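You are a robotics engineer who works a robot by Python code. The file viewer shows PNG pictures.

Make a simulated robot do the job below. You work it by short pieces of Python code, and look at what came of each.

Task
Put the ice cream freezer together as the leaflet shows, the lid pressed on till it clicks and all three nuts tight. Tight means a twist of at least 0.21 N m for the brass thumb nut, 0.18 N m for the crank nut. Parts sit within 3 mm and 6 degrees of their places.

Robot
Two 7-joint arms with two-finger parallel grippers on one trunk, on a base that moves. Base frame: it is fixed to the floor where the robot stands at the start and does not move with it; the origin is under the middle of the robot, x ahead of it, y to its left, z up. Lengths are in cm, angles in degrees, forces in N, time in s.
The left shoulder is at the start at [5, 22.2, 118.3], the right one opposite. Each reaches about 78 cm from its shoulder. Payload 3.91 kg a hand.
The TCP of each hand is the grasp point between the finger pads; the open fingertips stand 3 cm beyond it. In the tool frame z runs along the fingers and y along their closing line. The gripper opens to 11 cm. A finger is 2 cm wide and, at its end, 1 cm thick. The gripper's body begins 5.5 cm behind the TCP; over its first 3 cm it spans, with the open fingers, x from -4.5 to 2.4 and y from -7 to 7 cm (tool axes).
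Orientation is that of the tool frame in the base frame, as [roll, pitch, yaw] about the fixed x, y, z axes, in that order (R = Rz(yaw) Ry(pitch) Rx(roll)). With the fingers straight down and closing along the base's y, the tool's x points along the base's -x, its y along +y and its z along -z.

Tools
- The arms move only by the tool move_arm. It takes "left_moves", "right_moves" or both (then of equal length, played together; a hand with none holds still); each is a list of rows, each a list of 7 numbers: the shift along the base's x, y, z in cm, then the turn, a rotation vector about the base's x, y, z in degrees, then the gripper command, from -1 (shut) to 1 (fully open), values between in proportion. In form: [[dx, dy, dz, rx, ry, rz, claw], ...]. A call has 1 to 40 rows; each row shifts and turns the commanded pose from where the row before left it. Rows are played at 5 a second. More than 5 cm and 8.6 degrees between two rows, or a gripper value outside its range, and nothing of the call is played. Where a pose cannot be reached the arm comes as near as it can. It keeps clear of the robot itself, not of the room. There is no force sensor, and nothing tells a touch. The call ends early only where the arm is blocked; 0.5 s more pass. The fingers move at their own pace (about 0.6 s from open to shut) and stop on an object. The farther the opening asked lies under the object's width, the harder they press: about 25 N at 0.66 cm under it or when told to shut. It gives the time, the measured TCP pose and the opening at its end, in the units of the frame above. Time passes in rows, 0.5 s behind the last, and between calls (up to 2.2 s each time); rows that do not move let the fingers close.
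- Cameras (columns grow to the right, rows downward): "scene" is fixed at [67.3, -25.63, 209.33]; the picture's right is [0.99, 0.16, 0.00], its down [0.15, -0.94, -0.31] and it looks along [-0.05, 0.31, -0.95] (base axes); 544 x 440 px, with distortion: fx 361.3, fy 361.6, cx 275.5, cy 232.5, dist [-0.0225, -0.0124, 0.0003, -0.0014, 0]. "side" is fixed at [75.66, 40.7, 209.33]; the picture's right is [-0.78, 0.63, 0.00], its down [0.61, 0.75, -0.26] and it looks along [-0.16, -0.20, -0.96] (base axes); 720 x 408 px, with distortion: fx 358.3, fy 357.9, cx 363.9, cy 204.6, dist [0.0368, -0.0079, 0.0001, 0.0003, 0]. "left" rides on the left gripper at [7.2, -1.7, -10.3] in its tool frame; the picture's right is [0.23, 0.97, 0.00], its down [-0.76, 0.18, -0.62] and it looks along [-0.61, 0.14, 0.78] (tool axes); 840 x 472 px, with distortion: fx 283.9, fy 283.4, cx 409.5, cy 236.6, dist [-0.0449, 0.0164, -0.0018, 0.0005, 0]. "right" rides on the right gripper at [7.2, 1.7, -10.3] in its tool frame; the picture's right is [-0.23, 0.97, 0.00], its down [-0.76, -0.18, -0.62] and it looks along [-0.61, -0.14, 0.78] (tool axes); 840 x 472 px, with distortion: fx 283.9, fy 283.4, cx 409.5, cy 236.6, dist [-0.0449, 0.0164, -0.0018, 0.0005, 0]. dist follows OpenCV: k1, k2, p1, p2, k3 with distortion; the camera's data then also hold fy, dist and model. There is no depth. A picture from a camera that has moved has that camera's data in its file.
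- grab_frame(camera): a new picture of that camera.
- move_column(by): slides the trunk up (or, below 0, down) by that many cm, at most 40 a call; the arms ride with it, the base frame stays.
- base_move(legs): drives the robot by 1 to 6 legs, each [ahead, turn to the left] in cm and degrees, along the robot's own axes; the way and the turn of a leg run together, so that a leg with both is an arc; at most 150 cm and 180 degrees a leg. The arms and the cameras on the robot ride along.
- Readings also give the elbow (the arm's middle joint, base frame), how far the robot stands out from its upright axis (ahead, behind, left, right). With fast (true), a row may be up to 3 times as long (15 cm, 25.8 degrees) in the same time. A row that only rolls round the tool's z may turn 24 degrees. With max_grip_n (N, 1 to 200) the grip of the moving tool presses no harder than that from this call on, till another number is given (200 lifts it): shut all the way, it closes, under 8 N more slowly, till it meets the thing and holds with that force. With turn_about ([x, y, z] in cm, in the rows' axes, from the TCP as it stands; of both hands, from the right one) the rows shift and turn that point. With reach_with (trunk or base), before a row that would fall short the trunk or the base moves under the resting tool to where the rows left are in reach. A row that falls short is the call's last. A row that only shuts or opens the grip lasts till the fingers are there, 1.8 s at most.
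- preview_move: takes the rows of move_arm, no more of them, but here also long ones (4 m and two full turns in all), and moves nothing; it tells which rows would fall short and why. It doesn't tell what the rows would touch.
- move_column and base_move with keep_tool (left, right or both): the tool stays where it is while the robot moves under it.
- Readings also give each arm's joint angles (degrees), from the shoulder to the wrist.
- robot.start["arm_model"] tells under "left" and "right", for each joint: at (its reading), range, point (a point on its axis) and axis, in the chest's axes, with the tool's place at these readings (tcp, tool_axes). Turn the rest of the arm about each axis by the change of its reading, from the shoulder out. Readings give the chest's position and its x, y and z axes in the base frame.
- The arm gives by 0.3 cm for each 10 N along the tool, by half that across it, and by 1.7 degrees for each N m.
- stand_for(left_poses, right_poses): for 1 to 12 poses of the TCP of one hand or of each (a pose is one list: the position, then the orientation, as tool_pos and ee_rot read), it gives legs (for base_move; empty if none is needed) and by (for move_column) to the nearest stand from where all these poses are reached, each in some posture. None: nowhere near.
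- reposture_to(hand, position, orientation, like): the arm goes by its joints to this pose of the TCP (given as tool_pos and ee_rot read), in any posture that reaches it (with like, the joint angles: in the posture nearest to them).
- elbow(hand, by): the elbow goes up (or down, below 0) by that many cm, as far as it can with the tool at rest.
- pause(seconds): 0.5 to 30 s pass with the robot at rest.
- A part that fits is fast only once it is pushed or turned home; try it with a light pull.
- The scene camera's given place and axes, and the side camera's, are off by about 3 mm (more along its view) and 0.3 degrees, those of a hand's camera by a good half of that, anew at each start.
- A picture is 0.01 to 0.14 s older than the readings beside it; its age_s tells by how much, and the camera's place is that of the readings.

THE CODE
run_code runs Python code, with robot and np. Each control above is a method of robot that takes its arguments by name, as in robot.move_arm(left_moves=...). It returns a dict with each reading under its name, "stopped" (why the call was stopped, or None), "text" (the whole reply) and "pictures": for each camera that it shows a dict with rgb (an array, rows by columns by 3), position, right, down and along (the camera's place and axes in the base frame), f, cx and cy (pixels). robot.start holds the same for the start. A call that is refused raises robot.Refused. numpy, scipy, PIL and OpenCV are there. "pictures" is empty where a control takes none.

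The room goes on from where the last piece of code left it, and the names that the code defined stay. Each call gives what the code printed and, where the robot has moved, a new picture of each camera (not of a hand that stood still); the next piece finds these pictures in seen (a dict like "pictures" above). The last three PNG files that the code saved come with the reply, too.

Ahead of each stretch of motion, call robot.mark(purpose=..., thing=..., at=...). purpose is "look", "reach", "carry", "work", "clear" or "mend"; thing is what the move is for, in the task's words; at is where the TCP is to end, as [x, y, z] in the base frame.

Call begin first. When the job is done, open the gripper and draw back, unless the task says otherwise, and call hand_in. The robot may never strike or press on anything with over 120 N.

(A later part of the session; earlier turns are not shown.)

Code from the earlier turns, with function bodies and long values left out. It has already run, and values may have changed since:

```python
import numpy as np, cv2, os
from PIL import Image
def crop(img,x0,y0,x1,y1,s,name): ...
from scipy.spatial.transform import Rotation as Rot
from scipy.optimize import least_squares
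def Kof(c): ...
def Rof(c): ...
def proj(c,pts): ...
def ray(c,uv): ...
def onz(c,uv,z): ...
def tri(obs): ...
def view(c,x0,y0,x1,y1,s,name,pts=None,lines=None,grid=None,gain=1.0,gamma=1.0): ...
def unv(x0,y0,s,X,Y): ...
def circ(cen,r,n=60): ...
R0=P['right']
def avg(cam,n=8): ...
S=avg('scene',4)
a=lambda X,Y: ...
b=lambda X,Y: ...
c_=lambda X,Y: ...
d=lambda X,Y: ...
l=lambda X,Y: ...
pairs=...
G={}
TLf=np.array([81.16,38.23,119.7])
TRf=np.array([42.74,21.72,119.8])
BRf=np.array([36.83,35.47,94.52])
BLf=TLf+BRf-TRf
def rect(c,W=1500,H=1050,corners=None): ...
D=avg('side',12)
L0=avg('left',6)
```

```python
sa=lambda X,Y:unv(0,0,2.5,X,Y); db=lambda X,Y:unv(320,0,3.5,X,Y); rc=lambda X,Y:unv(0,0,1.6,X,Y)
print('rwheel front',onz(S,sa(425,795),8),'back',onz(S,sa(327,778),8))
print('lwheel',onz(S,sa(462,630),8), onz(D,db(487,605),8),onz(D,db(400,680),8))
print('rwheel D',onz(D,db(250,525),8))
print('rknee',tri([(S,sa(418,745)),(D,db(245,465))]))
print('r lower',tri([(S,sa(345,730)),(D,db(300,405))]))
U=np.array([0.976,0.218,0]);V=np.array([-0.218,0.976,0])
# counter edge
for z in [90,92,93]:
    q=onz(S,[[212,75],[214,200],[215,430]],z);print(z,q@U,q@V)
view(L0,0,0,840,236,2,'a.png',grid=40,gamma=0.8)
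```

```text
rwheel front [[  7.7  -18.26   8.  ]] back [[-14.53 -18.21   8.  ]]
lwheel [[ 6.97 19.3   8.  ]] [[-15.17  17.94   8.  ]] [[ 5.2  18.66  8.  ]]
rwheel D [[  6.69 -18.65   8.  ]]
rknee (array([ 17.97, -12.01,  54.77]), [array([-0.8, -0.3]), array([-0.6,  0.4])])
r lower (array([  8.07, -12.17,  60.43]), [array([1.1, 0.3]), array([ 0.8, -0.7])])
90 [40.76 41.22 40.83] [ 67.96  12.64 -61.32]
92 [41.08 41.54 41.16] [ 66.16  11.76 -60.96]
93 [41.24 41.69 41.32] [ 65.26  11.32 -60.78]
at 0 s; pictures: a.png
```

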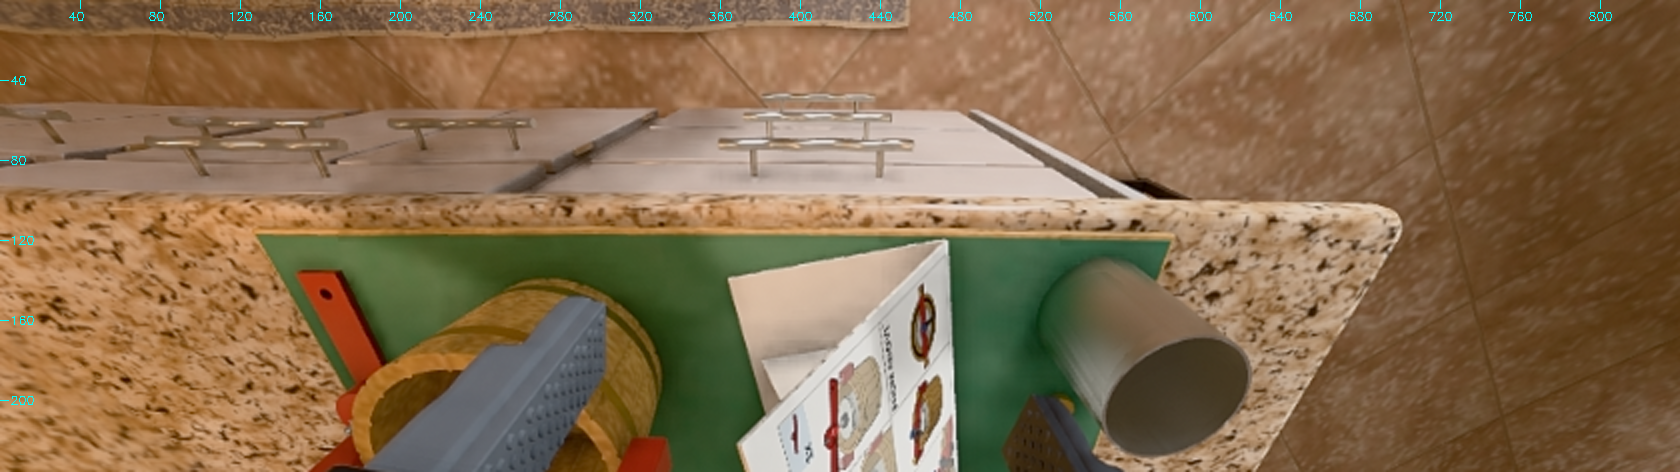

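```python
la=lambda X,Y:unv(0,0,2,X,Y)
for nm,(p,q) in {'h1 end':(la(720,144),rc(884,88)),'post1 foot':(la(754,176),rc(914,101)),'post2 foot':(la(880,177),rc(1046,41)),'h2 end':(la(745,116),rc(823,70)),'h3 end':(la(763,97),rc(782,56))}.items():
    x,e=tri([(L0,p),(R0,q)]); print(nm,x,x@U,x@V,e)
AM=robot.start['arm_model']
def fk(h,q,full=False):
    m=AM[h]; T=np.eye(4); pts=[];axs=[]
    for i in range(7):
        ax=np.array(m['axis'][i]);ax=ax/np.linalg.norm(ax);p=np.array(m['point'][i])
        pts.append(T[:3,:3]@p+T[:3,3]);axs.append(T[:3,:3]@ax)
        Ri=Rot.from_rotvec(ax*np.radians(q[i]-m['at'][i])).as_matrix()
        Ti=np.eye(4);Ti[:3,:3]=Ri;Ti[:3,3]=p-Ri@p; T=T@Ti
    p=T[:3,:3]@np.array(m['tcp'])+T[:3,3]; R=T[:3,:3]@np.array(m['tool_axes']).T
    return (p,R,np.array(pts),np.array(axs)) if full else (p,R)
def ik(h,p,R,q0,margin=3,w=0.002):
    rg=np.array(AM[h]['range']);lo=rg[:,0]+margin;hi=rg[:,1]-margin
    q0=np.clip(q0,lo+1e-3,hi-1e-3)
    def f(q):
        pp,RR=fk(h,q); return np.r_[pp-p,Rot.from_matrix(RR@R.T).as_rotvec()*30,w*(q-q0)]
    r=least_squares(f,q0,bounds=(lo,hi),max_nfev=60)
    return r.x,np.linalg.norm(r.fun[:6])
def Rz(a): return Rot.from_euler('z',a,degrees=True).as_matrix()
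RD=np.diag([-1.,1,-1])
def down(yaw,tilt=0):
    # yaw 0: closing along base y, camera on the -x side; tilt>0 leans the fingertips away from the camera side
    return Rz(yaw)@Rot.from_euler('y',-tilt,degrees=True).as_matrix()@RD
def uv(u,v,z): return u*U+v*V+np.array([0,0,z])
TH=np.degrees(np.arctan2(U[1],U[0]));print(TH)
def test(h,p,R,base,zc=123.5):
    bp=uv(base[0],base[1],zc);Rb=Rz(TH+base[2])
    pl=Rb.T@(p-bp);Rl=Rb.T@R
    best=None
    for q0 in [AM[h]['at'],AM['right']['at'] if h=='right' else [-14,31,70,103,55,100,-60]]:
        q,e=ik(h,pl,Rl,np.array(q0,float))
        if best is None or e<best[1]-0.05: best=(q,e)
    return best
for base in [(17,3,0),(18,0,0),(18,2,5)]:
    print(base)
    for nm,h,p,R in [('can','left',uv(49.7,40.9,108),down(TH)),('canover','left',uv(45,15,137),down(TH)),('canabove','left',uv(55.9,-8.7,127),down(TH-30)),('canin','left',uv(55.9,-8.7,110),down(TH-30)),
      ('dasher','right',uv(77.8,-1.8,114),down(TH+15)),('dasherup','right',uv(55.9,-8.7,134),down(TH+15)),('lid','right',uv(81,-16.1,97.5),down(TH)),('frame','right',uv(59.5,-29.1,99),down(TH)),('frameon','right',uv(55.9,-8.7,118),down(TH+90)),
      ('nut1','right',uv(69.1,-12.4,96.6),down(TH)),('crank','left',uv(72.2,42.5,96.6),down(TH-20)),('blue','left',uv(66.7,43.7,96.6),down(TH)),('blueon','left',uv(55.9,-8.7,122),down(TH))]:
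        q,e=test(h,p,R,base);print('  ',nm,np.round(q),round(e,2))
```

```text
h1 end [36.59 14.31 77.07] 38.8353978283084 5.987901825595303 [array([ 0.3, -1.7]), array([-0.1,  2. ])]
post1 foot [38.92 18.16 76.19] 41.94178220999006 9.242948286253323 [array([ 0.4, -1.9]), array([-0.1,  2.3])]
post2 foot [36.06 31.35 76.36] 42.02555606898087 22.735722548663794 [array([ 0.4, -1.2]), array([-0.3,  1.8])]
h2 end [36.57 14.4  53.56] 38.82794984583348 6.085419493019586 [array([ 0.2, -1.2]), array([0. , 1.4])]
h3 end [36.43 14.57 24.85] 38.728014717823584 6.276463632131601 [array([ 0.3, -1.7]), array([0.1, 1.9])]
12.590950612672536
(17, 3, 0)
   can [ -23.   93.   29.  122.  -85.   94. -147.] 0.0
   canover [ 141.   34.  -86.   99.  -39.  112. -103.] 0.01
   canabove [ 112.  -13.  -71.   59.  -78.  112. -132.] 0.0
   canin [  82.  -10.  -70.   77. -103.  109. -127.] 0.0
   dasher [  99.   -9.  -87.   16.  -89.   99. -169.] 0.6
   dasherup [ 130.   28.  -89.   84.  -55.  112. -132.] 0.0
   lid [  83.    4.  -92.   15.  -90.   82. -169.] 0.79
   frame [  87.   65.  -97.  104.  -93.   81. -141.] 0.0
   frameon [  93.   30.  -66.  119.  -78.  112. -169.] 8.13
   nut1 [  85.   29.  -98.   77.  -92.   79. -132.] 0.0
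   crank [  93.   51. -110.   75.  -90.   71. -169.] 5.85
   blue [ 74. -14.  80.  75. 107.  91. 121.] 0.0
   blueon [102. -12. -68.  67. -86. 112. -98.] 0.0
(18, 0, 0)
   can [   4.  119.  -16.  120.  -68.   67. -160.] 0.0
   canover [ -14.  144.   64.  102.  -29.  103. -121.] 0.0
   canabove [ 111.   -6.  -71.   69.  -75.  112. -128.] 0.0
   canin [  79.   -5.  -68.   86. -103.  112. -124.] 0.0
   dasher [ 100.  -15.  -89.   11.  -87.   98. -169.] 0.49
   dasherup [ 129.   24.  -85.   84.  -55.  112. -127.] 0.0
   lid [  84.   -1.  -98.   10.  -84.   82. -169.] 0.06
   frame [  87.   63.  -97.  108.  -94.   81. -135.] 0.0
   frameon [  93.   26.  -66.  116.  -78.  112. -169.] 6.5
   nut1 [  85.   26.  -98.   79.  -92.   79. -127.] 0.0
   crank [ 78.  -5.  83.  55. 103.  88. 110.] 0.0
   blue [ 74. -10.  82.  73. 106.  91. 118.] 0.0
   blueon [101.  -5. -69.  77. -83. 112. -95.] 0.0
(18, 2, 5)
   can [ -23.  107.   21.  119.  -77.   80. -151.] 0.0
   canover [ 140.   31.  -83.   98.  -40.  112. -106.] 0.01
   canabove [ 112.  -17.  -70.   58.  -78.  112. -134.] 0.0
   canin [  83.  -13.  -72.   76. -102.  108. -128.] 0.0
   dasher [ 101.    5.  -93.   38.  -82.   97. -157.] 0.0
   dasherup [ 133.   33.  -90.   90.  -52.  112. -126.] 0.0
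   lid [  85.   20.  -97.   38.  -86.   81. -157.] 0.0
   frame [  87.   74.  -98.  112.  -94.   81. -137.] 0.0
   frameon [  93.   35.  -65.  121.  -75.  112. -169.] 5.97
   nut1 [  85.   38.  -98.   86.  -93.   79. -126.] 0.0
   crank [  93.   45. -111.   74.  -90.   70. -169.] 6.56
   blue [  62.   49.  -57.   71. -111.   94. -169.] 0.01
   blueon [ 102.  -16.  -68.   66.  -87.  112. -100.] 0.0
at 0 s; pictures: none, as the robot has not moved
```

```python
robot.mark(purpose='reach',thing='can',at=[39.6,50.7,118])
r=robot.move_column(by=5.0);print(r['text'])
S1=avg('scene',2);D1=avg('side',2)
view(S1,60,180,230,350,5,'a.png',grid=10,gamma=0.7)
view(D1,360,60,520,220,5,'b.png',grid=10,gamma=0.7)
print(robot.preview_move(left_moves=[[5,20,-10,0,0,0,1]]))
```

```text
t: 1.2
left_tool_pos: [32.69, 23.78, 137.84]
left_ee_rot: [-179.9, 0.0, -179.9]
left_grip_width: 11.01
left_joint angles: [-9.8, 141.7, 45.9, 92.3, -34.9, 106.8, -142.1]
left_elbow: [10.12, 39.24, 146.93]
right_tool_pos: [32.35, -10.94, 130.67]
right_ee_rot: [179.8, 0.0, 179.8]
right_grip_width: 11.04
right_joint angles: [118.3, 31.7, -70.4, 103.1, -55.5, 115.0, -96.3]
right_elbow: [27.89, -36.45, 136.43]
trunk travel left (down, up): [-47.5, 0.7]
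robot x, y, heading: [0.09, 0.01, 0.1]
stands out: [37.4, 29.3, 47.0, 42.9]
chest position: [0.12, -0.04, 123.41]
chest axes: [[1.0, 0.0, -0.0002], [0.0, 1.0, 0.0], [0.0002, 0.0, 1.0]]
{'stopped': None, 'text': 'every row is in reach', 'every row is in reach': '', 'pictures': {}}
at 1 s; pictures: scene, right, left, side, a.png, b.png
```

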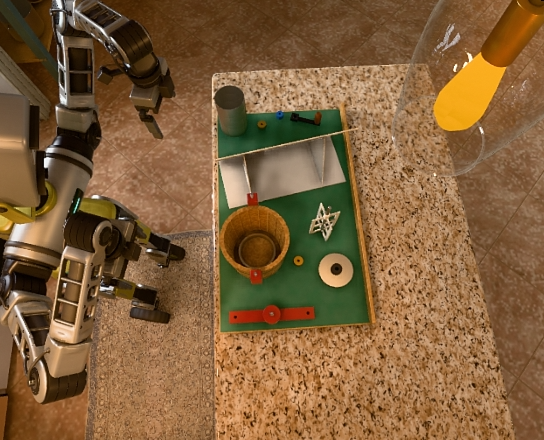

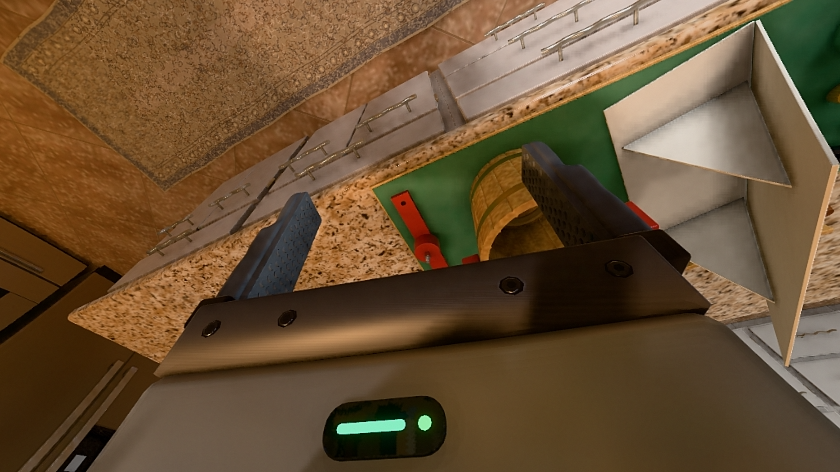

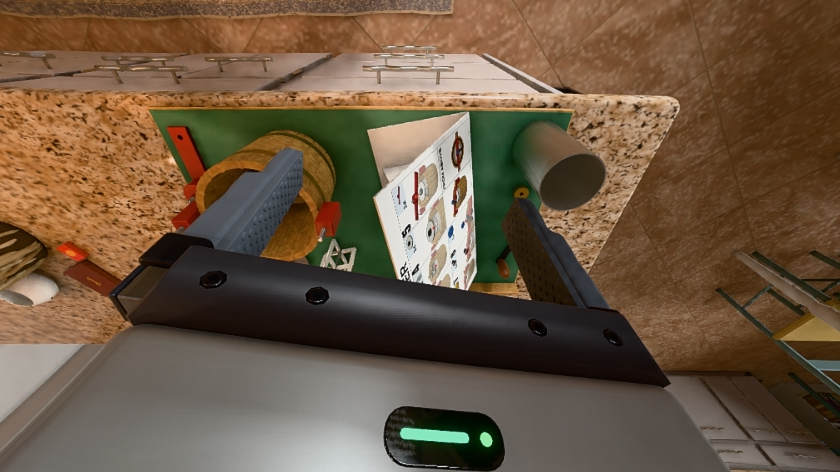

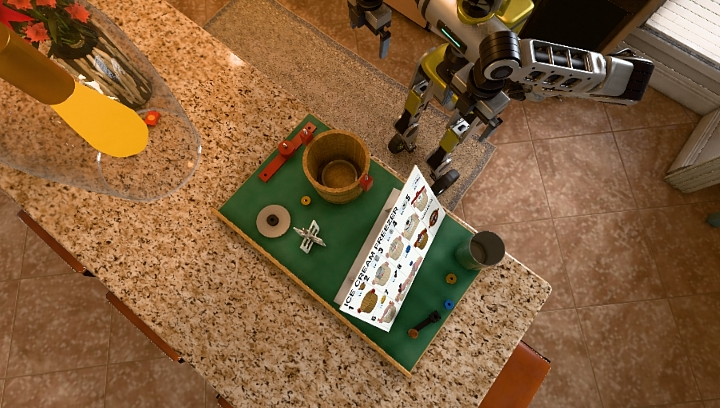

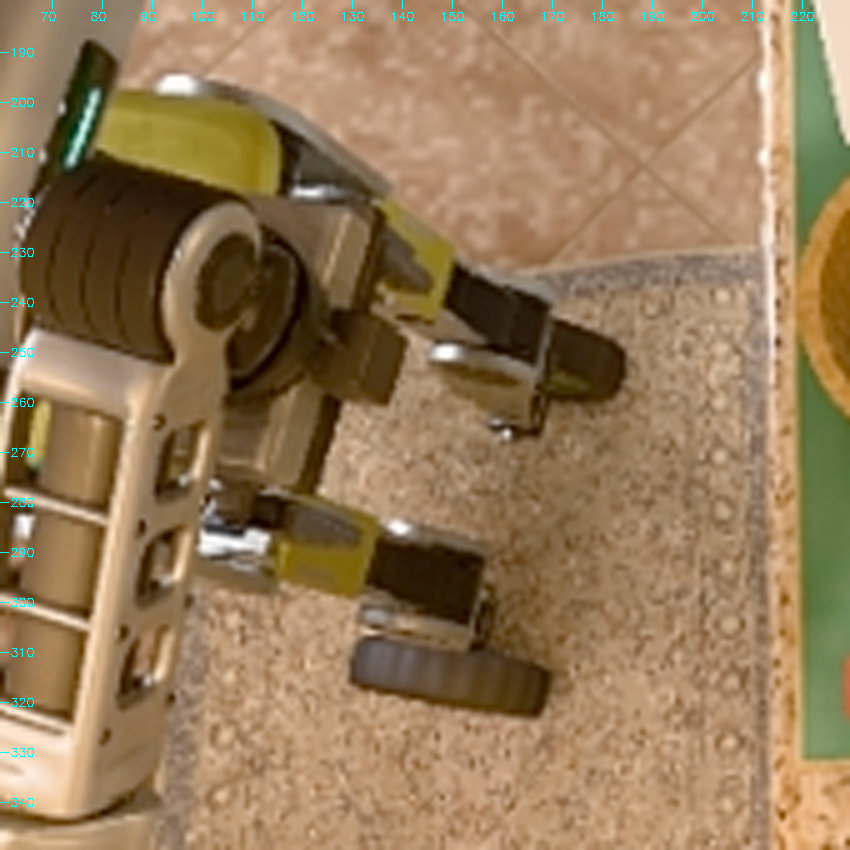

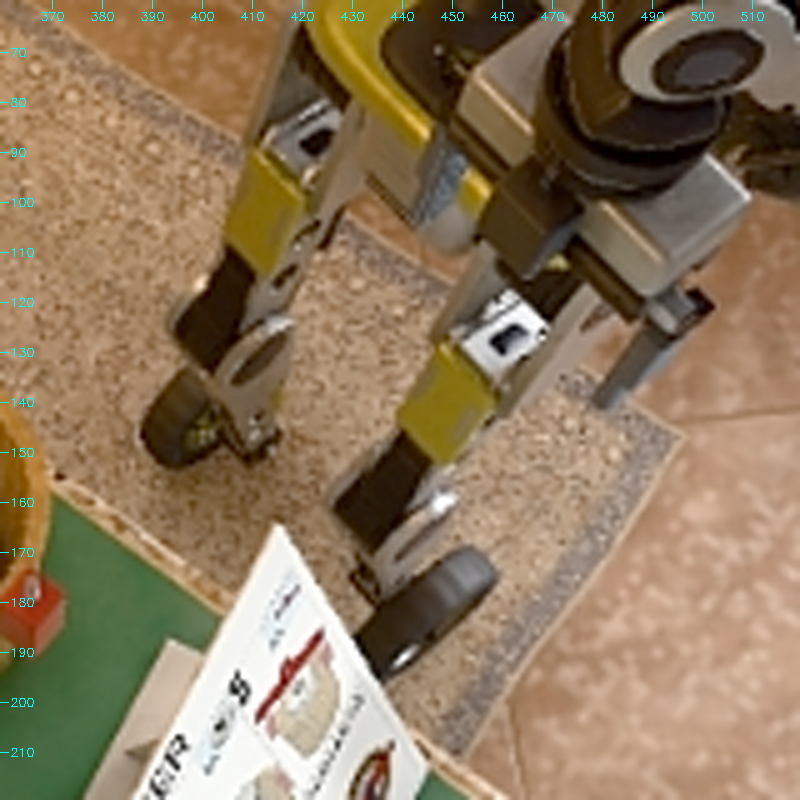

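```python
print('bulb',tri([(S,[462,104]),(D,[120,132])]))
print('shade bottom',tri([(S,[455,150]),(D,[125,165])]))
robot.mark(purpose='reach',thing='can',at=[39.6,50.7,118])
r=robot.base_move(legs=[[8,26],[10.7,-10.4]]);print(r['text'])
```

```text
bulb (array([ 85.98,   7.75, 170.71]), [array([-2.6, -0. ]), array([-3. ,  0.7])])
shade bottom (array([ 89.32,   6.15, 162.93]), [array([2. , 0.1]), array([ 2.2, -0.6])])
t: 5.3
left_tool_pos: [28.01, 37.59, 137.99]
left_ee_rot: [180.0, 0.0, -155.0]
left_grip_width: 11.01
left_joint angles: [-9.8, 141.8, 45.9, 92.1, -34.8, 106.9, -142.1]
left_elbow: [1.4, 42.49, 147.0]
right_tool_pos: [42.39, 5.83, 130.72]
right_ee_rot: [179.9, 0.1, -155.1]
right_grip_width: 11.04
right_joint angles: [118.3, 31.7, -70.4, 103.1, -55.4, 115.1, -96.3]
right_elbow: [49.05, -19.02, 136.37]
trunk travel left (down, up): [-47.5, 0.7]
robot x, y, heading: [8.54, 2.24, 25.1]
stands out: [37.4, 29.3, 47.0, 42.9]
chest position: [8.68, 2.21, 123.34]
chest axes: [[0.9068, 0.4215, 0.0], [-0.4215, 0.9068, 0.0], [0.0, 0.0, 1.0]]
stopped in leg 2: the robot was blocked (the scanner: something stands in the base's way); the commanded pose is now the measured one
at 5 s; pictures: scene, right, left, side
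```

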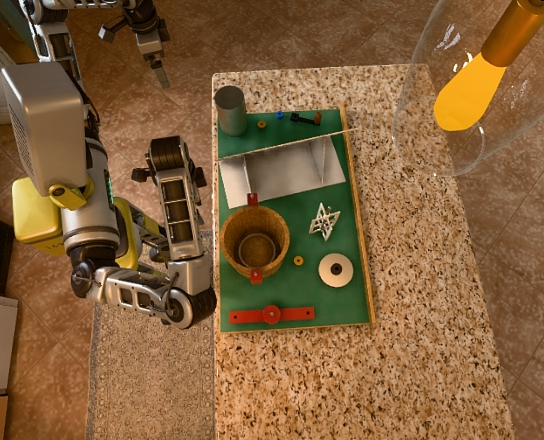

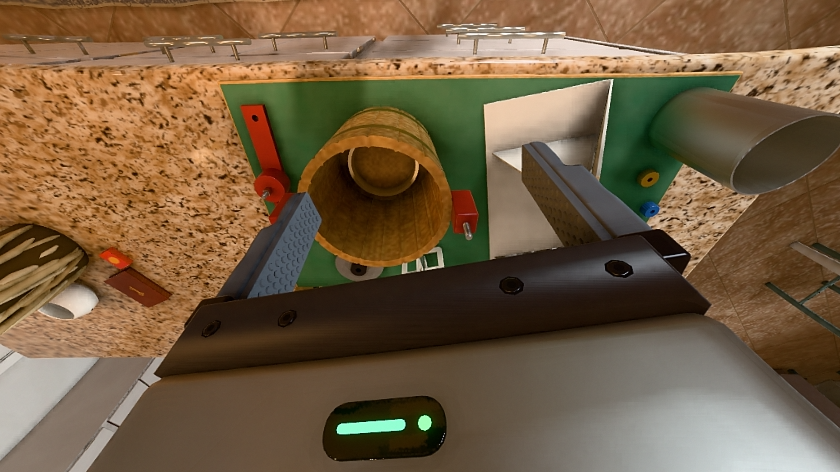

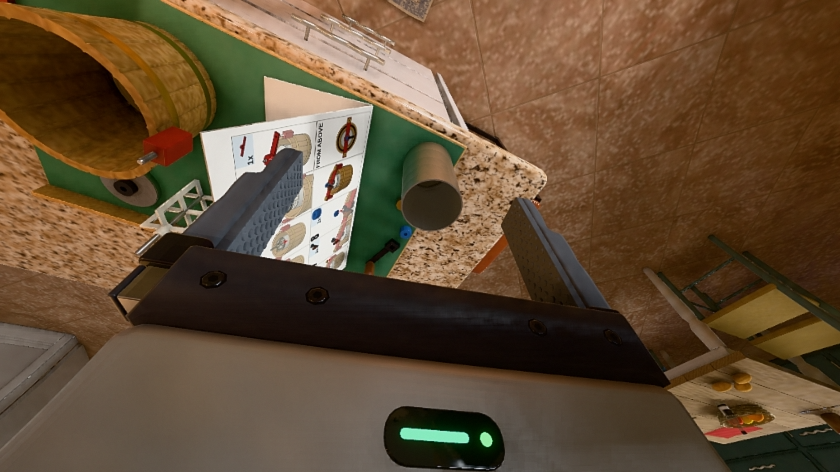

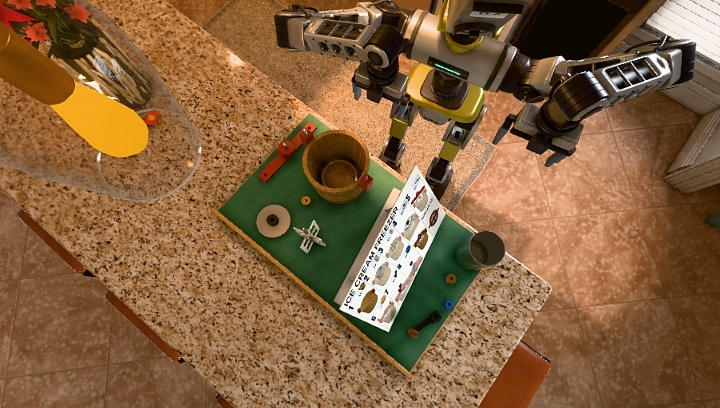

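```python
cur=r
R1=avg('right',6);L1=avg('left',6)
view(R1,220,70,500,300,4.5,'a.png',grid=10)
view(L1,100,60,480,290,3.5,'b.png',grid=10)
Image.fromarray(rect(L1)).save('c.png')
```

```text
at 5 s; pictures: a.png, b.png, c.png
```

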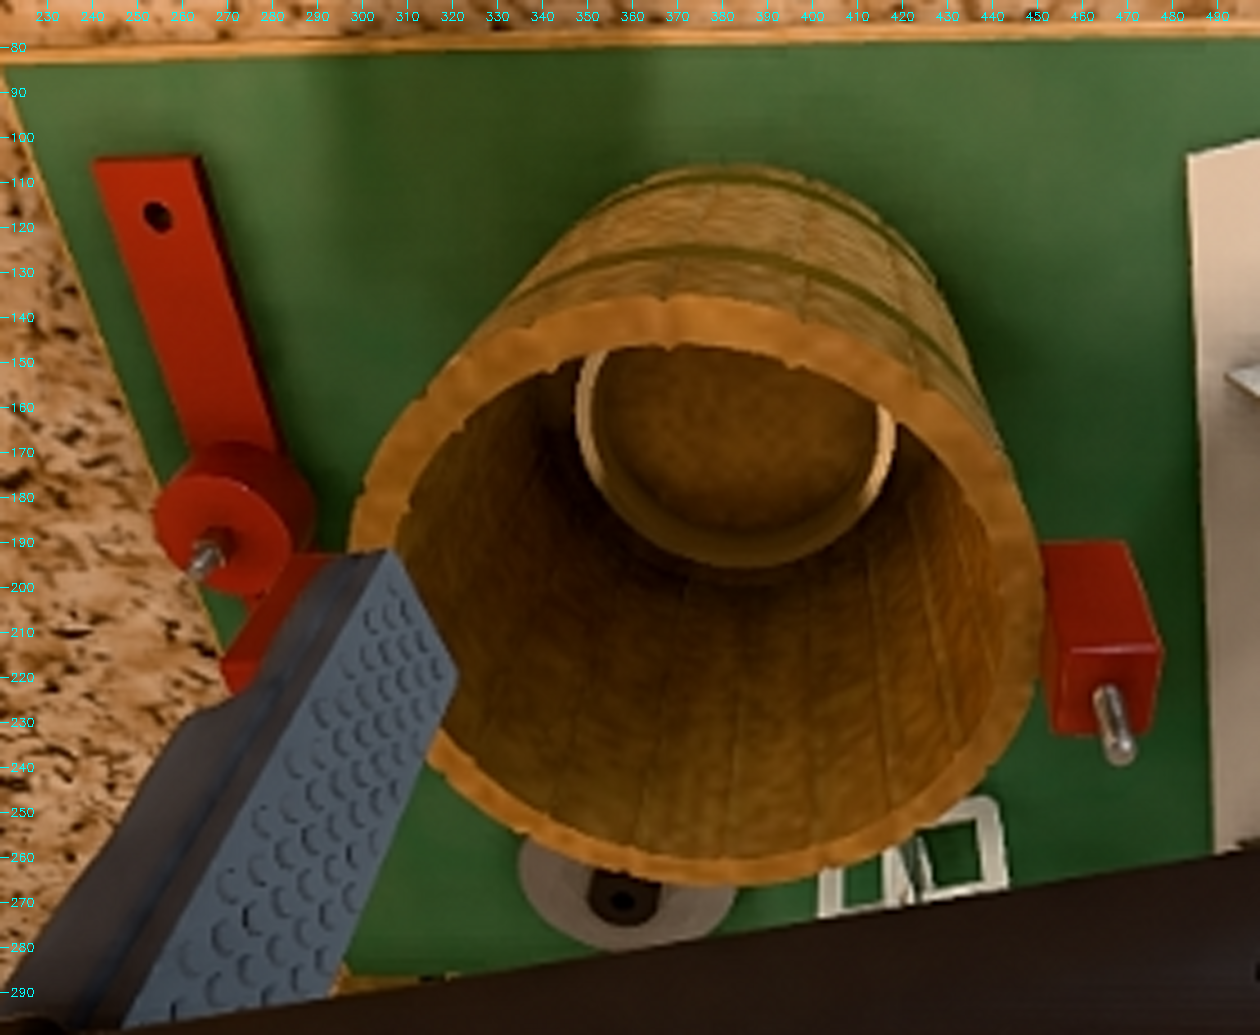

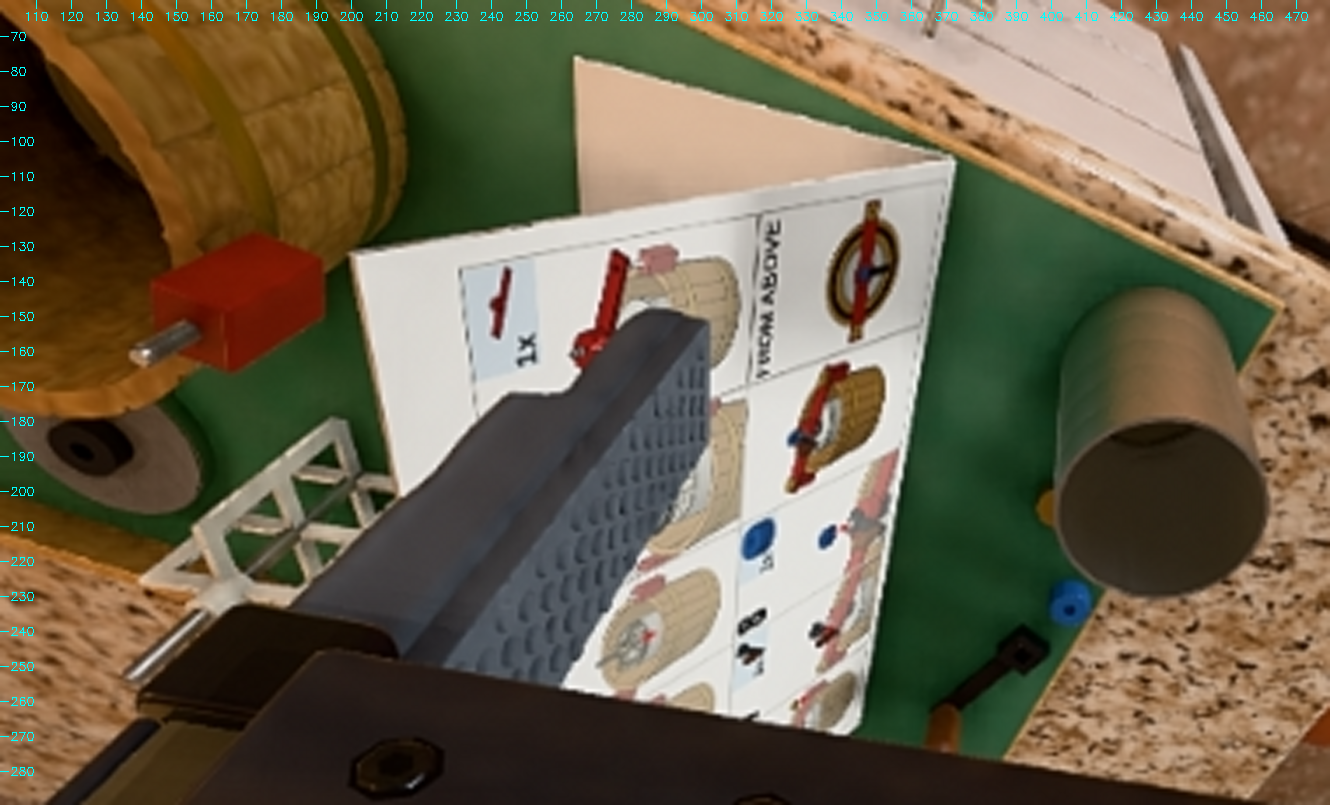

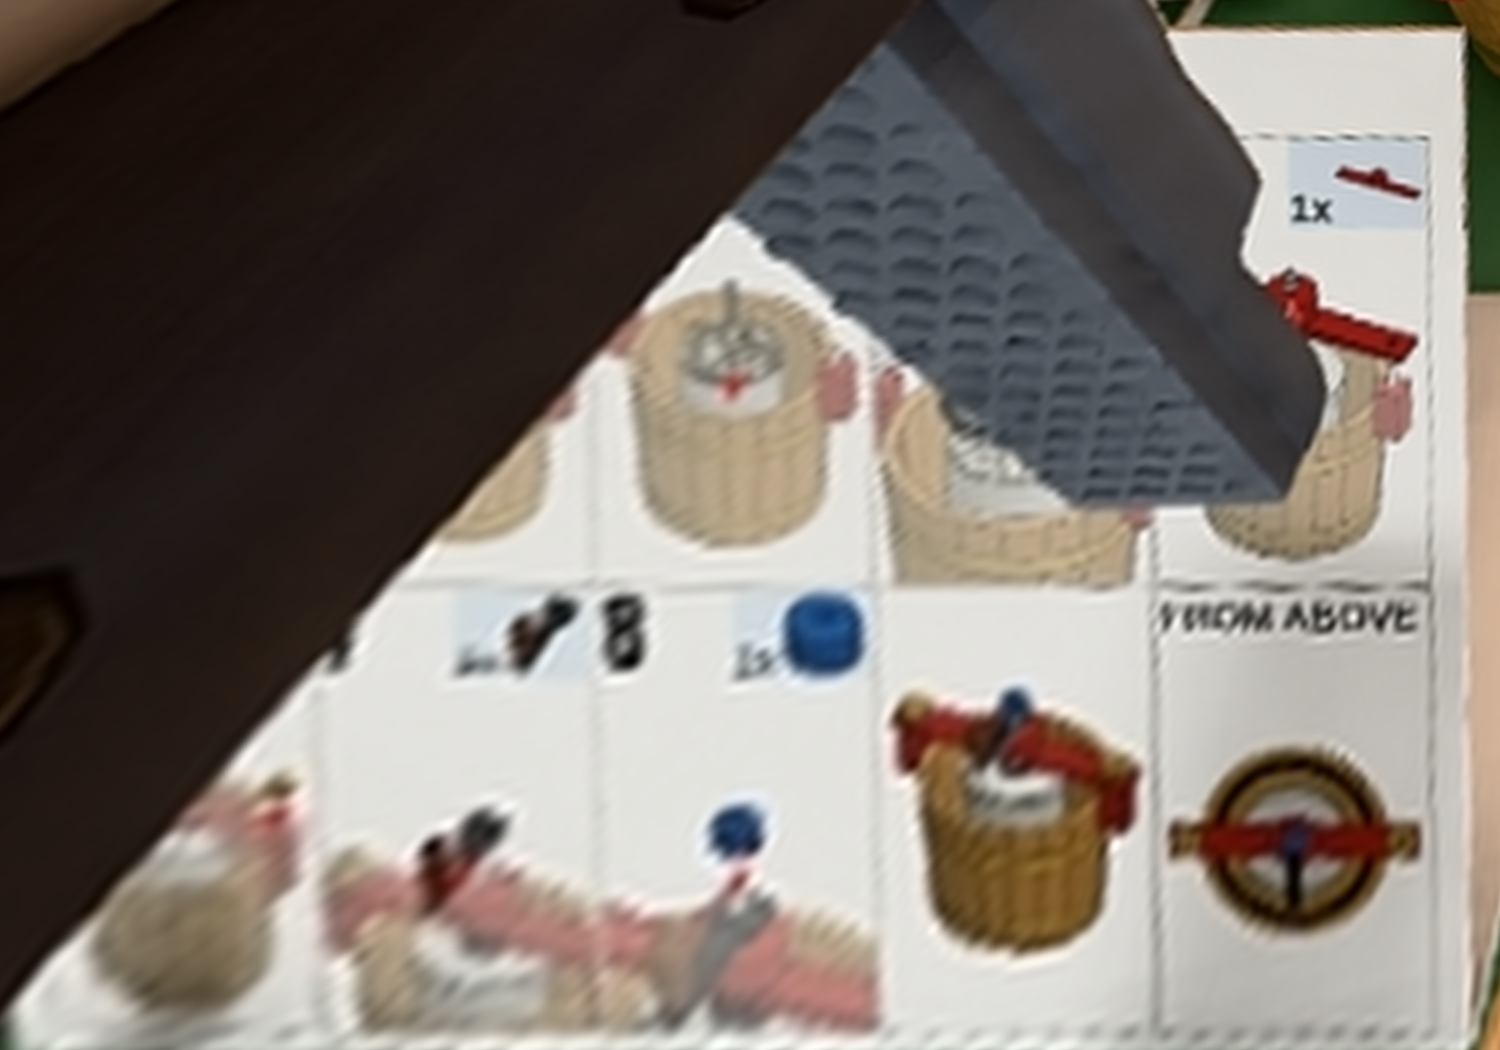

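```python
import time
from scipy.ndimage import map_coordinates, gaussian_filter, gaussian_filter1d
def edges(c,pts3,w=3.0,thr=4,closed=False,sig=0.6):
    """strongest colour edge along the normal of a projected curve"""
    q=proj(c,pts3); t=np.gradient(q,axis=0); n=np.c_[t[:,1],-t[:,0]]; n/=np.linalg.norm(n,axis=1,keepdims=True)
    s=np.arange(-w-1,w+1.01,0.2); XY=q[:,None,:]+s[None,:,None]*n[:,None,:]
    im=c['rgb'].astype(float)
    v=np.stack([map_coordinates(gaussian_filter(im[...,k],sig),[XY[...,1],XY[...,0]],order=3,mode='nearest') for k in range(3)],-1)
    g=np.linalg.norm(np.gradient(v,0.2,axis=1),axis=-1); g[:,:5]=0; g[:,-5:]=0
    i=g.argmax(1); ok=(g.max(1)>thr)&(i>5)&(i<len(s)-6)&(q[:,0]>3)&(q[:,0]<im.shape[1]-4)&(q[:,1]>3)&(q[:,1]<im.shape[0]-4)
    ar=np.arange(len(i)); ii=np.clip(i,1,len(s)-2); a,b,cc=g[ar,ii-1],g[ar,ii],g[ar,ii+1]
    off=0.5*(a-cc)/np.where(abs(a-2*b+cc)>1e-9,a-2*b+cc,1)
    e=q+(s[ii]+0.2*np.clip(off,-1,1))[:,None]*n
    return e,n,ok
def arc(cen,r,a0=0,a1=360,n=60):
    a=np.radians(np.linspace(a0,a1,n)); return np.array(cen)+np.c_[r*np.cos(a),r*np.sin(a),0*a]
def fitcirc(cams,x0,free=(0,1,2,3),arcs=None,ws=(3,2,1.5),thr=4):
    x=np.array(x0,float); free=list(free)
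    arcs=arcs or [(0,354)]*len(cams)
    for w in ws:
        E=[edges(c,arc(x[:3],x[3],*a),w,thr) for c,a in zip(cams,arcs)]
        def f(y):
            xx=x.copy();xx[free]=y
            return np.concatenate([((proj(c,arc(xx[:3],xx[3],*a))-e)*n).sum(1)[ok] for c,a,(e,n,ok) in zip(cams,arcs,E)])
        r=least_squares(f,x[free],loss='cauchy',f_scale=0.4);x[free]=r.x
    return x,np.median(abs(r.fun)),len(r.fun)
x,e,n=fitcirc([L1,R1,L0,S,D],[39.6,50.7,109.4,4.75]);print('can all',x,e,n)
for nm,c in [('L1',L1),('R1',R1),('L0',L0),('S',S),('D',D)]: print(nm,fitcirc([c],x,free=(0,1,3)))
CAN=x
xb,e,n=fitcirc([R1,S,D],[56.5,3.75,109.7,9.8]);print('bucket outer',xb,e,n)
for nm,c in [('R1',R1),('S',S),('D',D)]: print(nm,fitcirc([c],xb,free=(0,1,3)))
xi,e,n=fitcirc([R1,S,D],[56.5,3.75,109.7,8.7]);print('bucket inner',xi,e,n)
view(L1,380,130,480,250,8,'a.png',lines=[proj(L1,arc(x[:3],x[3])),proj(L1,arc([x[0],x[1],93.4],x[3]))])
view(R1,280,90,490,280,5,'b.png',lines=[proj(R1,arc(xb[:3],xb[3])),proj(R1,arc(xi[:3],xi[3])),proj(R1,arc([xb[0],xb[1],95.8],5.5))])
view(R1,620,70,840,230,5,'c.png',lines=[proj(R1,arc(x[:3],x[3])),proj(R1,arc([x[0],x[1],93.4],x[3]))])
```

```text
can all [ 39.65  50.81 109.81   4.78] 0.4846676875651692 230
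L1 (array([ 39.51,  50.97, 109.81,   4.77]), np.float64(0.23655851807589834), 58)
R1 (array([ 39.25,  50.31, 109.81,   4.69]), np.float64(0.11604377999534657), 46)
L0 (array([ 39.6 ,  50.88, 109.81,   4.77]), np.float64(0.26530282765599517), 56)
S (array([ 39.41,  50.53, 109.81,   4.85]), np.float64(0.15841188219492625), 58)
D (array([ 39.81,  50.63, 109.81,   4.78]), np.float64(0.14849897452721605), 60)
bucket outer [ 56.42   3.72 110.3   10.05] 0.26223900289228996 136
R1 (array([ 56.38,   3.86, 110.3 ,  10.31]), np.float64(0.46734522473154044), 34)
S (array([ 56.35,   3.75, 110.3 ,  10.08]), np.float64(0.11402216546888333), 54)
D (array([ 56.53,   3.72, 110.3 ,  10.02]), np.float64(0.12376005948733707), 57)
bucket inner [ 56.41   3.72 110.22   8.77] 0.3571594662827055 152
at 5 s; pictures: a.png, b.png, c.png
```

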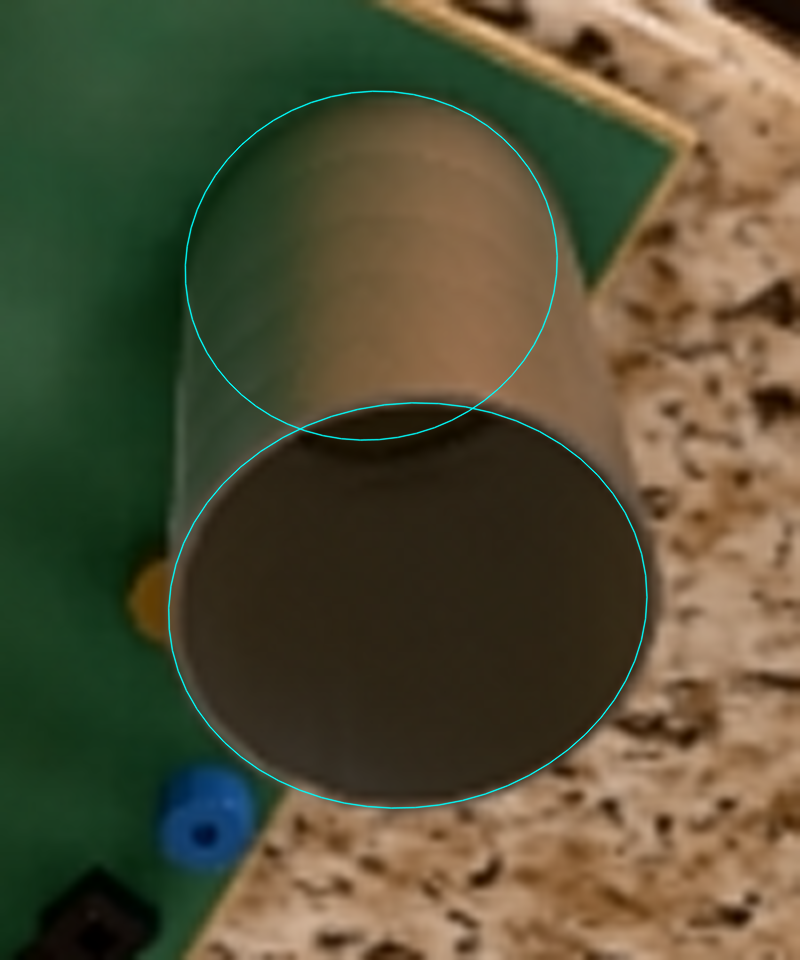

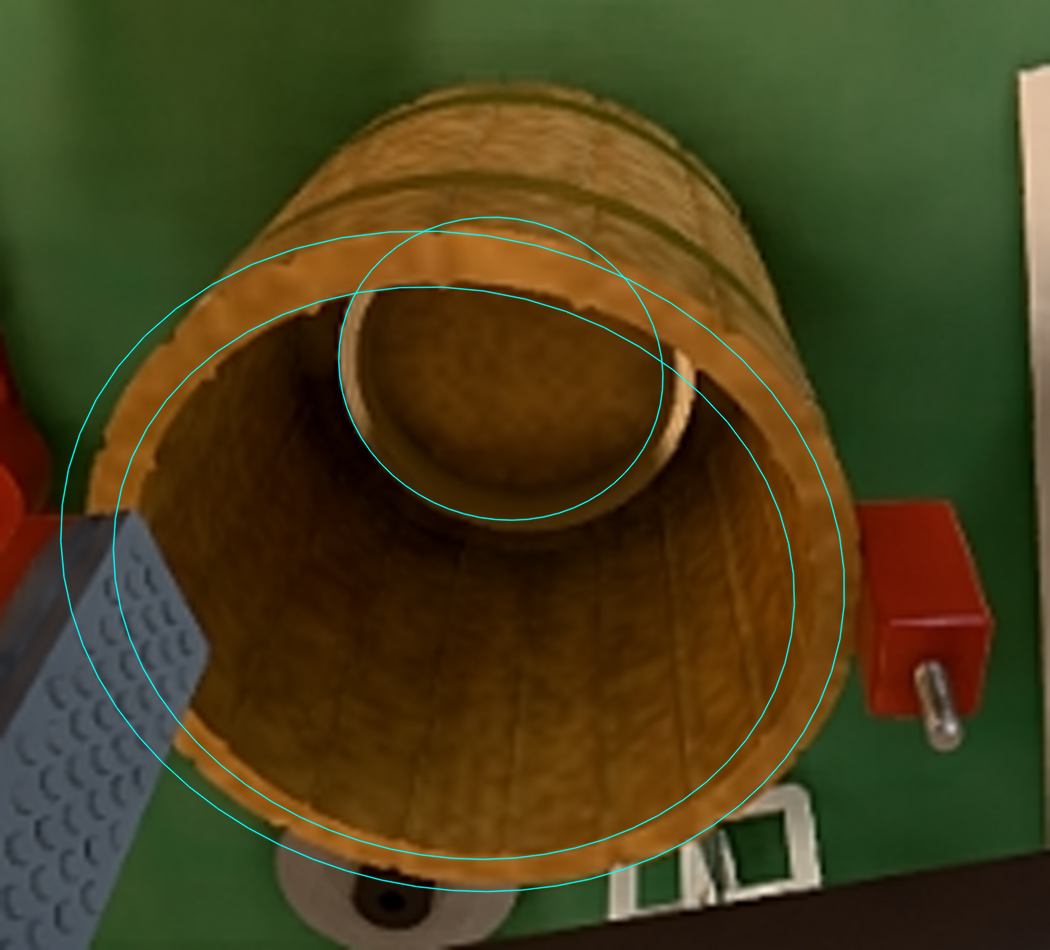

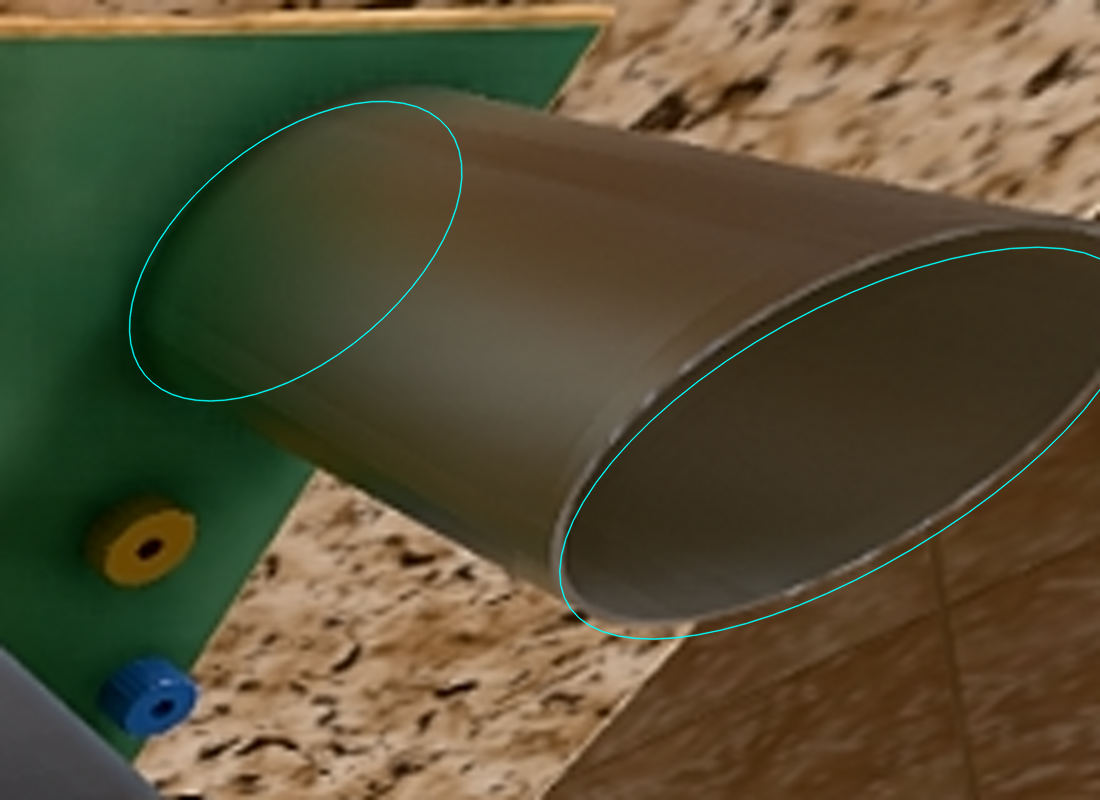

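```python
ZT=92.0
RES=0.15
UU=np.arange(38,125,RES);VV=np.arange(-90,70,RES)
GU,GV=np.meshgrid(UU,VV)
def grip_mask(name):
    m=np.ones((472,840),np.uint8)
    if name=='right': cv2.fillPoly(m,[np.array([[0,472],[60,472],[150,370],[190,295],[255,222],[292,187],[325,200],[325,230],[300,282],[560,242],[518,185],[518,140],[545,135],[670,225],[700,260],[715,310],[840,400],[840,472]])],0)
    if name=='left': cv2.fillPoly(m,[np.array([[0,472],[0,405],[105,320],[105,285],[150,230],[280,142],[308,148],[308,190],[270,253],[520,292],[500,215],[515,192],[575,235],[615,305],[675,385],[770,472]])],0)
    return m
def ortho(c,name,z=None):
    z=ZT if z is None else z
    pts=GU[...,None]*U+GV[...,None]*V+np.array([0,0,z]);pts=pts.reshape(-1,3)
    q=(pts-c['position'])@Rof(c).T
    m=proj(c,pts).reshape(GU.shape+(2,)).astype(np.float32)
    good=((q[:,2]>1)&(np.hypot(q[:,0],q[:,1])<1.8*q[:,2])).reshape(GU.shape)
    g=cv2.cvtColor(c['rgb'],cv2.COLOR_RGB2GRAY).astype(np.float32)
    o=cv2.remap(g,m[...,0],m[...,1],cv2.INTER_CUBIC)
    mk=grip_mask(name) if name in('left','right') else np.ones(g.shape,np.uint8)
    ok=(cv2.remap(mk,m[...,0],m[...,1],cv2.INTER_NEAREST)>0)&good
    o=cv2.GaussianBlur(o,(0,0),1.5)-cv2.GaussianBlur(o,(0,0),8)
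    return o,ok
gran=((GU>43)&(GV<63)&(GU<122))&~((GU<93)&(GV>-35)&(GV<49))
H=20
GRID=[(i,j) for i in range(H+10,len(VV)-H-10,28) for j in range(H+10,len(UU)-H-10,28) if gran[i-H:i+H+1,j-H:j+H+1].all()]
oref,okref=ortho(S,'scene')
def match(c,name,thr=0.65,rad=9):
    o,ok=ortho(c,name); out={}
    for (i,j) in GRID:
        if not(ok[i-H:i+H+1,j-H:j+H+1].all() and okref[i-H:i+H+1,j-H:j+H+1].all()): continue
        t=oref[i-H:i+H+1,j-H:j+H+1]; w=o[i-H-rad:i+H+rad+1,j-H-rad:j+H+rad+1]
        rr=cv2.matchTemplate(w,t,cv2.TM_CCOEFF_NORMED); y,x=np.unravel_index(rr.argmax(),rr.shape)
        if rr.max()<thr or min(x,y)==0 or max(x,y)==2*rad: continue
        p=rr[y-1:y+2,x-1:x+2]; gq=np.array([p[1,2]-p[1,0],p[2,1]-p[0,1]])/2
        hxy=(p[2,2]-p[2,0]-p[0,2]+p[0,0])/4
        Hs=np.array([[p[1,2]-2*p[1,1]+p[1,0],hxy],[hxy,p[2,1]-2*p[1,1]+p[0,1]]]); dxy=-np.linalg.solve(Hs,gq)
        if abs(dxy).max()>1: continue
        out[('g',i,j)]=proj(c,uv(UU[j]+(x-rad+dxy[0])*RES,VV[i]+(y-rad+dxy[1])*RES,ZT))[0]
    return out
PICS={}
def addpic(key,c,name,pts=None):
    o=match(c,name) if name!='scene' else {('g',i,j):proj(c,uv(UU[j],VV[i],ZT))[0] for i,j in GRID if okref[i-H:i+H+1,j-H:j+H+1].all()}
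    PICS[key]=dict(c=c,name=name,obs=o); 
    if pts: o.update(pts)
    print(key,len(o))
for k,c,nm in [('S',S,'scene'),('D',D,'side'),('L0',L0,'left'),('R0',R0,'right'),('L1',L1,'left'),('R1',R1,'right')]: addpic(k,c,nm)
for k,(u_,v_) in pairs.items():
    if k in ('bucket top','bucket ring','can top','tray corner nr','tray corner fr','crank knob'): continue
    PICS['S']['obs'][k]=u_;PICS['D']['obs'][k]=v_
ra=lambda X,Y:unv(220,70,4.5,X,Y); lb=lambda X,Y:unv(100,60,3.5,X,Y); rcc=lambda X,Y:unv(620,70,5,X,Y); l8=lambda X,Y:unv(380,130,8,X,Y)
PICS['R1']['obs'].update({'frameHoleNear':ra(157,216),'studL top':ra(1121,751),'lid hole':ra(623,900),'frameStudTop':ra(200,568),'nut2':rcc(149,548),'blue':rcc(162,707)})
PICS['L1']['obs'].update({'studL top':lb(139,356),'blue':l8(204,834),'crank hole':l8(97,932),'leaf top near':lb(352,253),'leafBR':lb(954,160),'easel':lb(575,57),'lid hole':lb(84,447)})
PICS['L0']['obs'].update({'leaf top near':l(78,487),'leafBR':l(493,82),'easel':l(56,156),'frameHoleNear':la(326,294)})
PICS['R1']['obs'].update({'easel':ra(1188,156)});PICS['R0']['obs'].update({'easel':rc(995,194),'frameHoleNear':rc(644,349)})
PICS['S']['obs'].update({'easel':b(116,173)});PICS['D']['obs'].update({'easel':a(1163,528),'leafBR':d(628,316)})
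from scipy.sparse import lil_matrix
def corr(c,d):
    """d: translation (cm) and rotation (deg) in the camera's own axes"""
    R=Rof(c); R2=(R.T@Rot.from_rotvec(np.radians(d[3:])).as_matrix()).T
    o=dict(c);o['position']=c['position']+R.T@d[:3];o['right'],o['down'],o['along']=R2;return o
NAMES=['scene','side','left','right']
CAL={n:np.zeros(6) for n in NAMES};PD={};PT={}
def BA(sp=0.08,sr=0.08,verbose=True,sig=0.3):
    global ZT_est
    keys=list(PICS);cnt={}
    for k in keys:
        for p in PICS[k]['obs']: cnt[p]=cnt.get(p,0)+1
    ids=[p for p in cnt if cnt[p]>=2];ix={p:i for i,p in enumerate(ids)}
    X0=[]
    for p in ids:
        if p in PT: X0.append(PT[p])
        elif isinstance(p,tuple): X0.append(uv(UU[p[2]],VV[p[1]],ZT))
        else: X0.append(tri([(PICS[k]['c'],PICS[k]['obs'][p]) for k in keys if p in PICS[k]['obs']])[0])
    isg=np.array([isinstance(p,tuple) for p in ids]);nk=len(keys);o1=24;o2=24+6*nk;o3=o2+1
    x0=np.r_[np.concatenate([CAL[n] for n in NAMES]),np.concatenate([PD.get(k,np.zeros(6)) for k in keys]),ZT,np.ravel(X0)]
    OB=[(np.array([ix[p] for p in PICS[k]['obs'] if p in ix],int),np.array([v for p,v in PICS[k]['obs'].items() if p in ix]).reshape(-1,2)) for k in keys]
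    pri=np.r_[[.3,.3,.45,.3,.3,.3]*2,[.17]*12,np.concatenate([[sp]*3+[sr]*3 if PICS[k]['name'] in('left','right') else [1e-3]*6 for k in keys])]
    def f(x):
        X=x[o3:].reshape(-1,3);res=[]
        for j,k in enumerate(keys):
            ni=NAMES.index(PICS[k]['name']);c=corr(PICS[k]['c'],x[6*ni:6*ni+6]+x[o1+6*j:o1+6*j+6])
            I,ob=OB[j]
            if len(I)==0: continue
            e=(proj(c,X[I])-ob)/np.where(isg[I],sig,0.45)[:,None]; nn=np.linalg.norm(e,axis=1,keepdims=True)+1e-9
            res.append((e*np.sqrt(4*np.log1p(nn**2/4))/nn).ravel())
        return np.concatenate(res+[x[:o2]/pri,(X[isg,2]-x[o2])/0.005])
    m=len(f(x0));J=lil_matrix((m,len(x0)),dtype=int);r0=0
    for j,k in enumerate(keys):
        ni=NAMES.index(PICS[k]['name'])
        for i in OB[j][0]:
            J[r0:r0+2,6*ni:6*ni+6]=1;J[r0:r0+2,o1+6*j:o1+6*j+6]=1;J[r0:r0+2,o3+3*i:o3+3*i+3]=1;r0+=2
    for i in range(o2): J[r0,i]=1;r0+=1
    for i in np.where(isg)[0]: J[r0,o2]=1;J[r0,o3+3*i+2]=1;r0+=1
    from scipy.optimize._numdiff import approx_derivative,group_columns
    from scipy.sparse.linalg import spsolve
    import scipy.sparse as sps
    J=J.tocsr();gr=group_columns(J);x=x0.copy();lam=1e-4;fx=f(x)
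    for it in range(25):
        Jn=approx_derivative(f,x,method='2-point',abs_step=1e-5,sparsity=(J,gr));A=(Jn.T@Jn).tocsc()
        for t in range(8):
            dx=spsolve(A+lam*sps.identity(len(x),format='csc'),-Jn.T@fx);fn=f(x+dx)
            if fn@fn<fx@fx: break
            lam=lam*10+1
        gain=fx@fx-fn@fn
        if gain>0: x=x+dx;fx=fn;lam/=10
        if gain<0.01: break
    for i,n in enumerate(NAMES): CAL[n]=x[6*i:6*i+6]
    for j,k in enumerate(keys): PD[k]=x[o1+6*j:o1+6*j+6]
    X=x[o3:].reshape(-1,3)
    for p in ids: PT[p]=X[ix[p]]
    ZT_est=x[o2]
    if verbose:
        print('ZT',ZT_est,'cost',fx@fx,m-len(x))
        for n in NAMES: print(n,CAL[n])
        for j,k in enumerate(keys):
            I,ob=OB[j];e=np.linalg.norm(proj(cam(k),X[I])-ob,axis=1);print(k,PD[k],len(I),'med',np.median(e).round(2),[(ids[i],round(v,1)) for i,v in zip(I,e) if v>1.0 and not isg[i]])
        for p in ids:
            if not isinstance(p,tuple): print(p,PT[p])
def cam(k): return corr(PICS[k]['c'],CAL[PICS[k]['name']]+PD.get(k,np.zeros(6)))
t0=time.time();BA();print(time.time()-t0)
```

```text
S 274
D 222
L0 30
R0 6
L1 33
R1 47
ZT 92.03848938434403 cost 41.04134381157365 728
scene [ 0.17 -0.05  0.7   0.08  0.01  0.13]
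side [ 0.17  0.1  -0.03 -0.09  0.04  0.03]
left [ 0.07 -0.04 -0.05  0.07 -0.15  0.  ]
right [-0.12  0.18  0.03 -0.14 -0.12 -0.  ]
S [ 0. -0.  0.  0.  0.  0.] 240 med 0.02 [('studL top', np.float64(1.1))]
D [ 0.  0. -0. -0.  0.  0.] 237 med 0.02 []
L0 [-0.04 -0.02 -0.    0.01 -0.   -0.01] 34 med 0.03 []
R0 [-0.01  0.02  0.02 -0.06 -0.01  0.01] 8 med 0.1 []
L1 [ 0.05  0.01 -0.01  0.   -0.03  0.01] 40 med 0.05 []
R1 [-0.01  0.02 -0.01  0.03 -0.02 -0.01] 54 med 0.03 []
frameHoleNear [ 53.4  -17.42  94.23]
frameHoleFar [ 75.47 -12.69  94.25]
frameStudTop [ 64.46 -15.03  99.52]
studR top [ 59.01  -7.08 115.17]
studL top [ 54.08  15.09 115.7 ]
nut1 [70.19  3.31 94.55]
lid hole [82.56  2.21 95.96]
dasher top [ 76.33  15.47 113.02]
nut2 [49.75 52.4  94.69]
blue [55.62 57.64 95.07]
crank hole [61.22 57.68 94.45]
leaf top near [ 42.74  21.88 119.62]
leaf top far [ 81.23  38.53 119.17]
easel [44.3  18.1  93.47]
leafBR [36.74 35.68 93.93]
0.6761853694915771
at 5 s; pictures: none, as the robot has not moved
```

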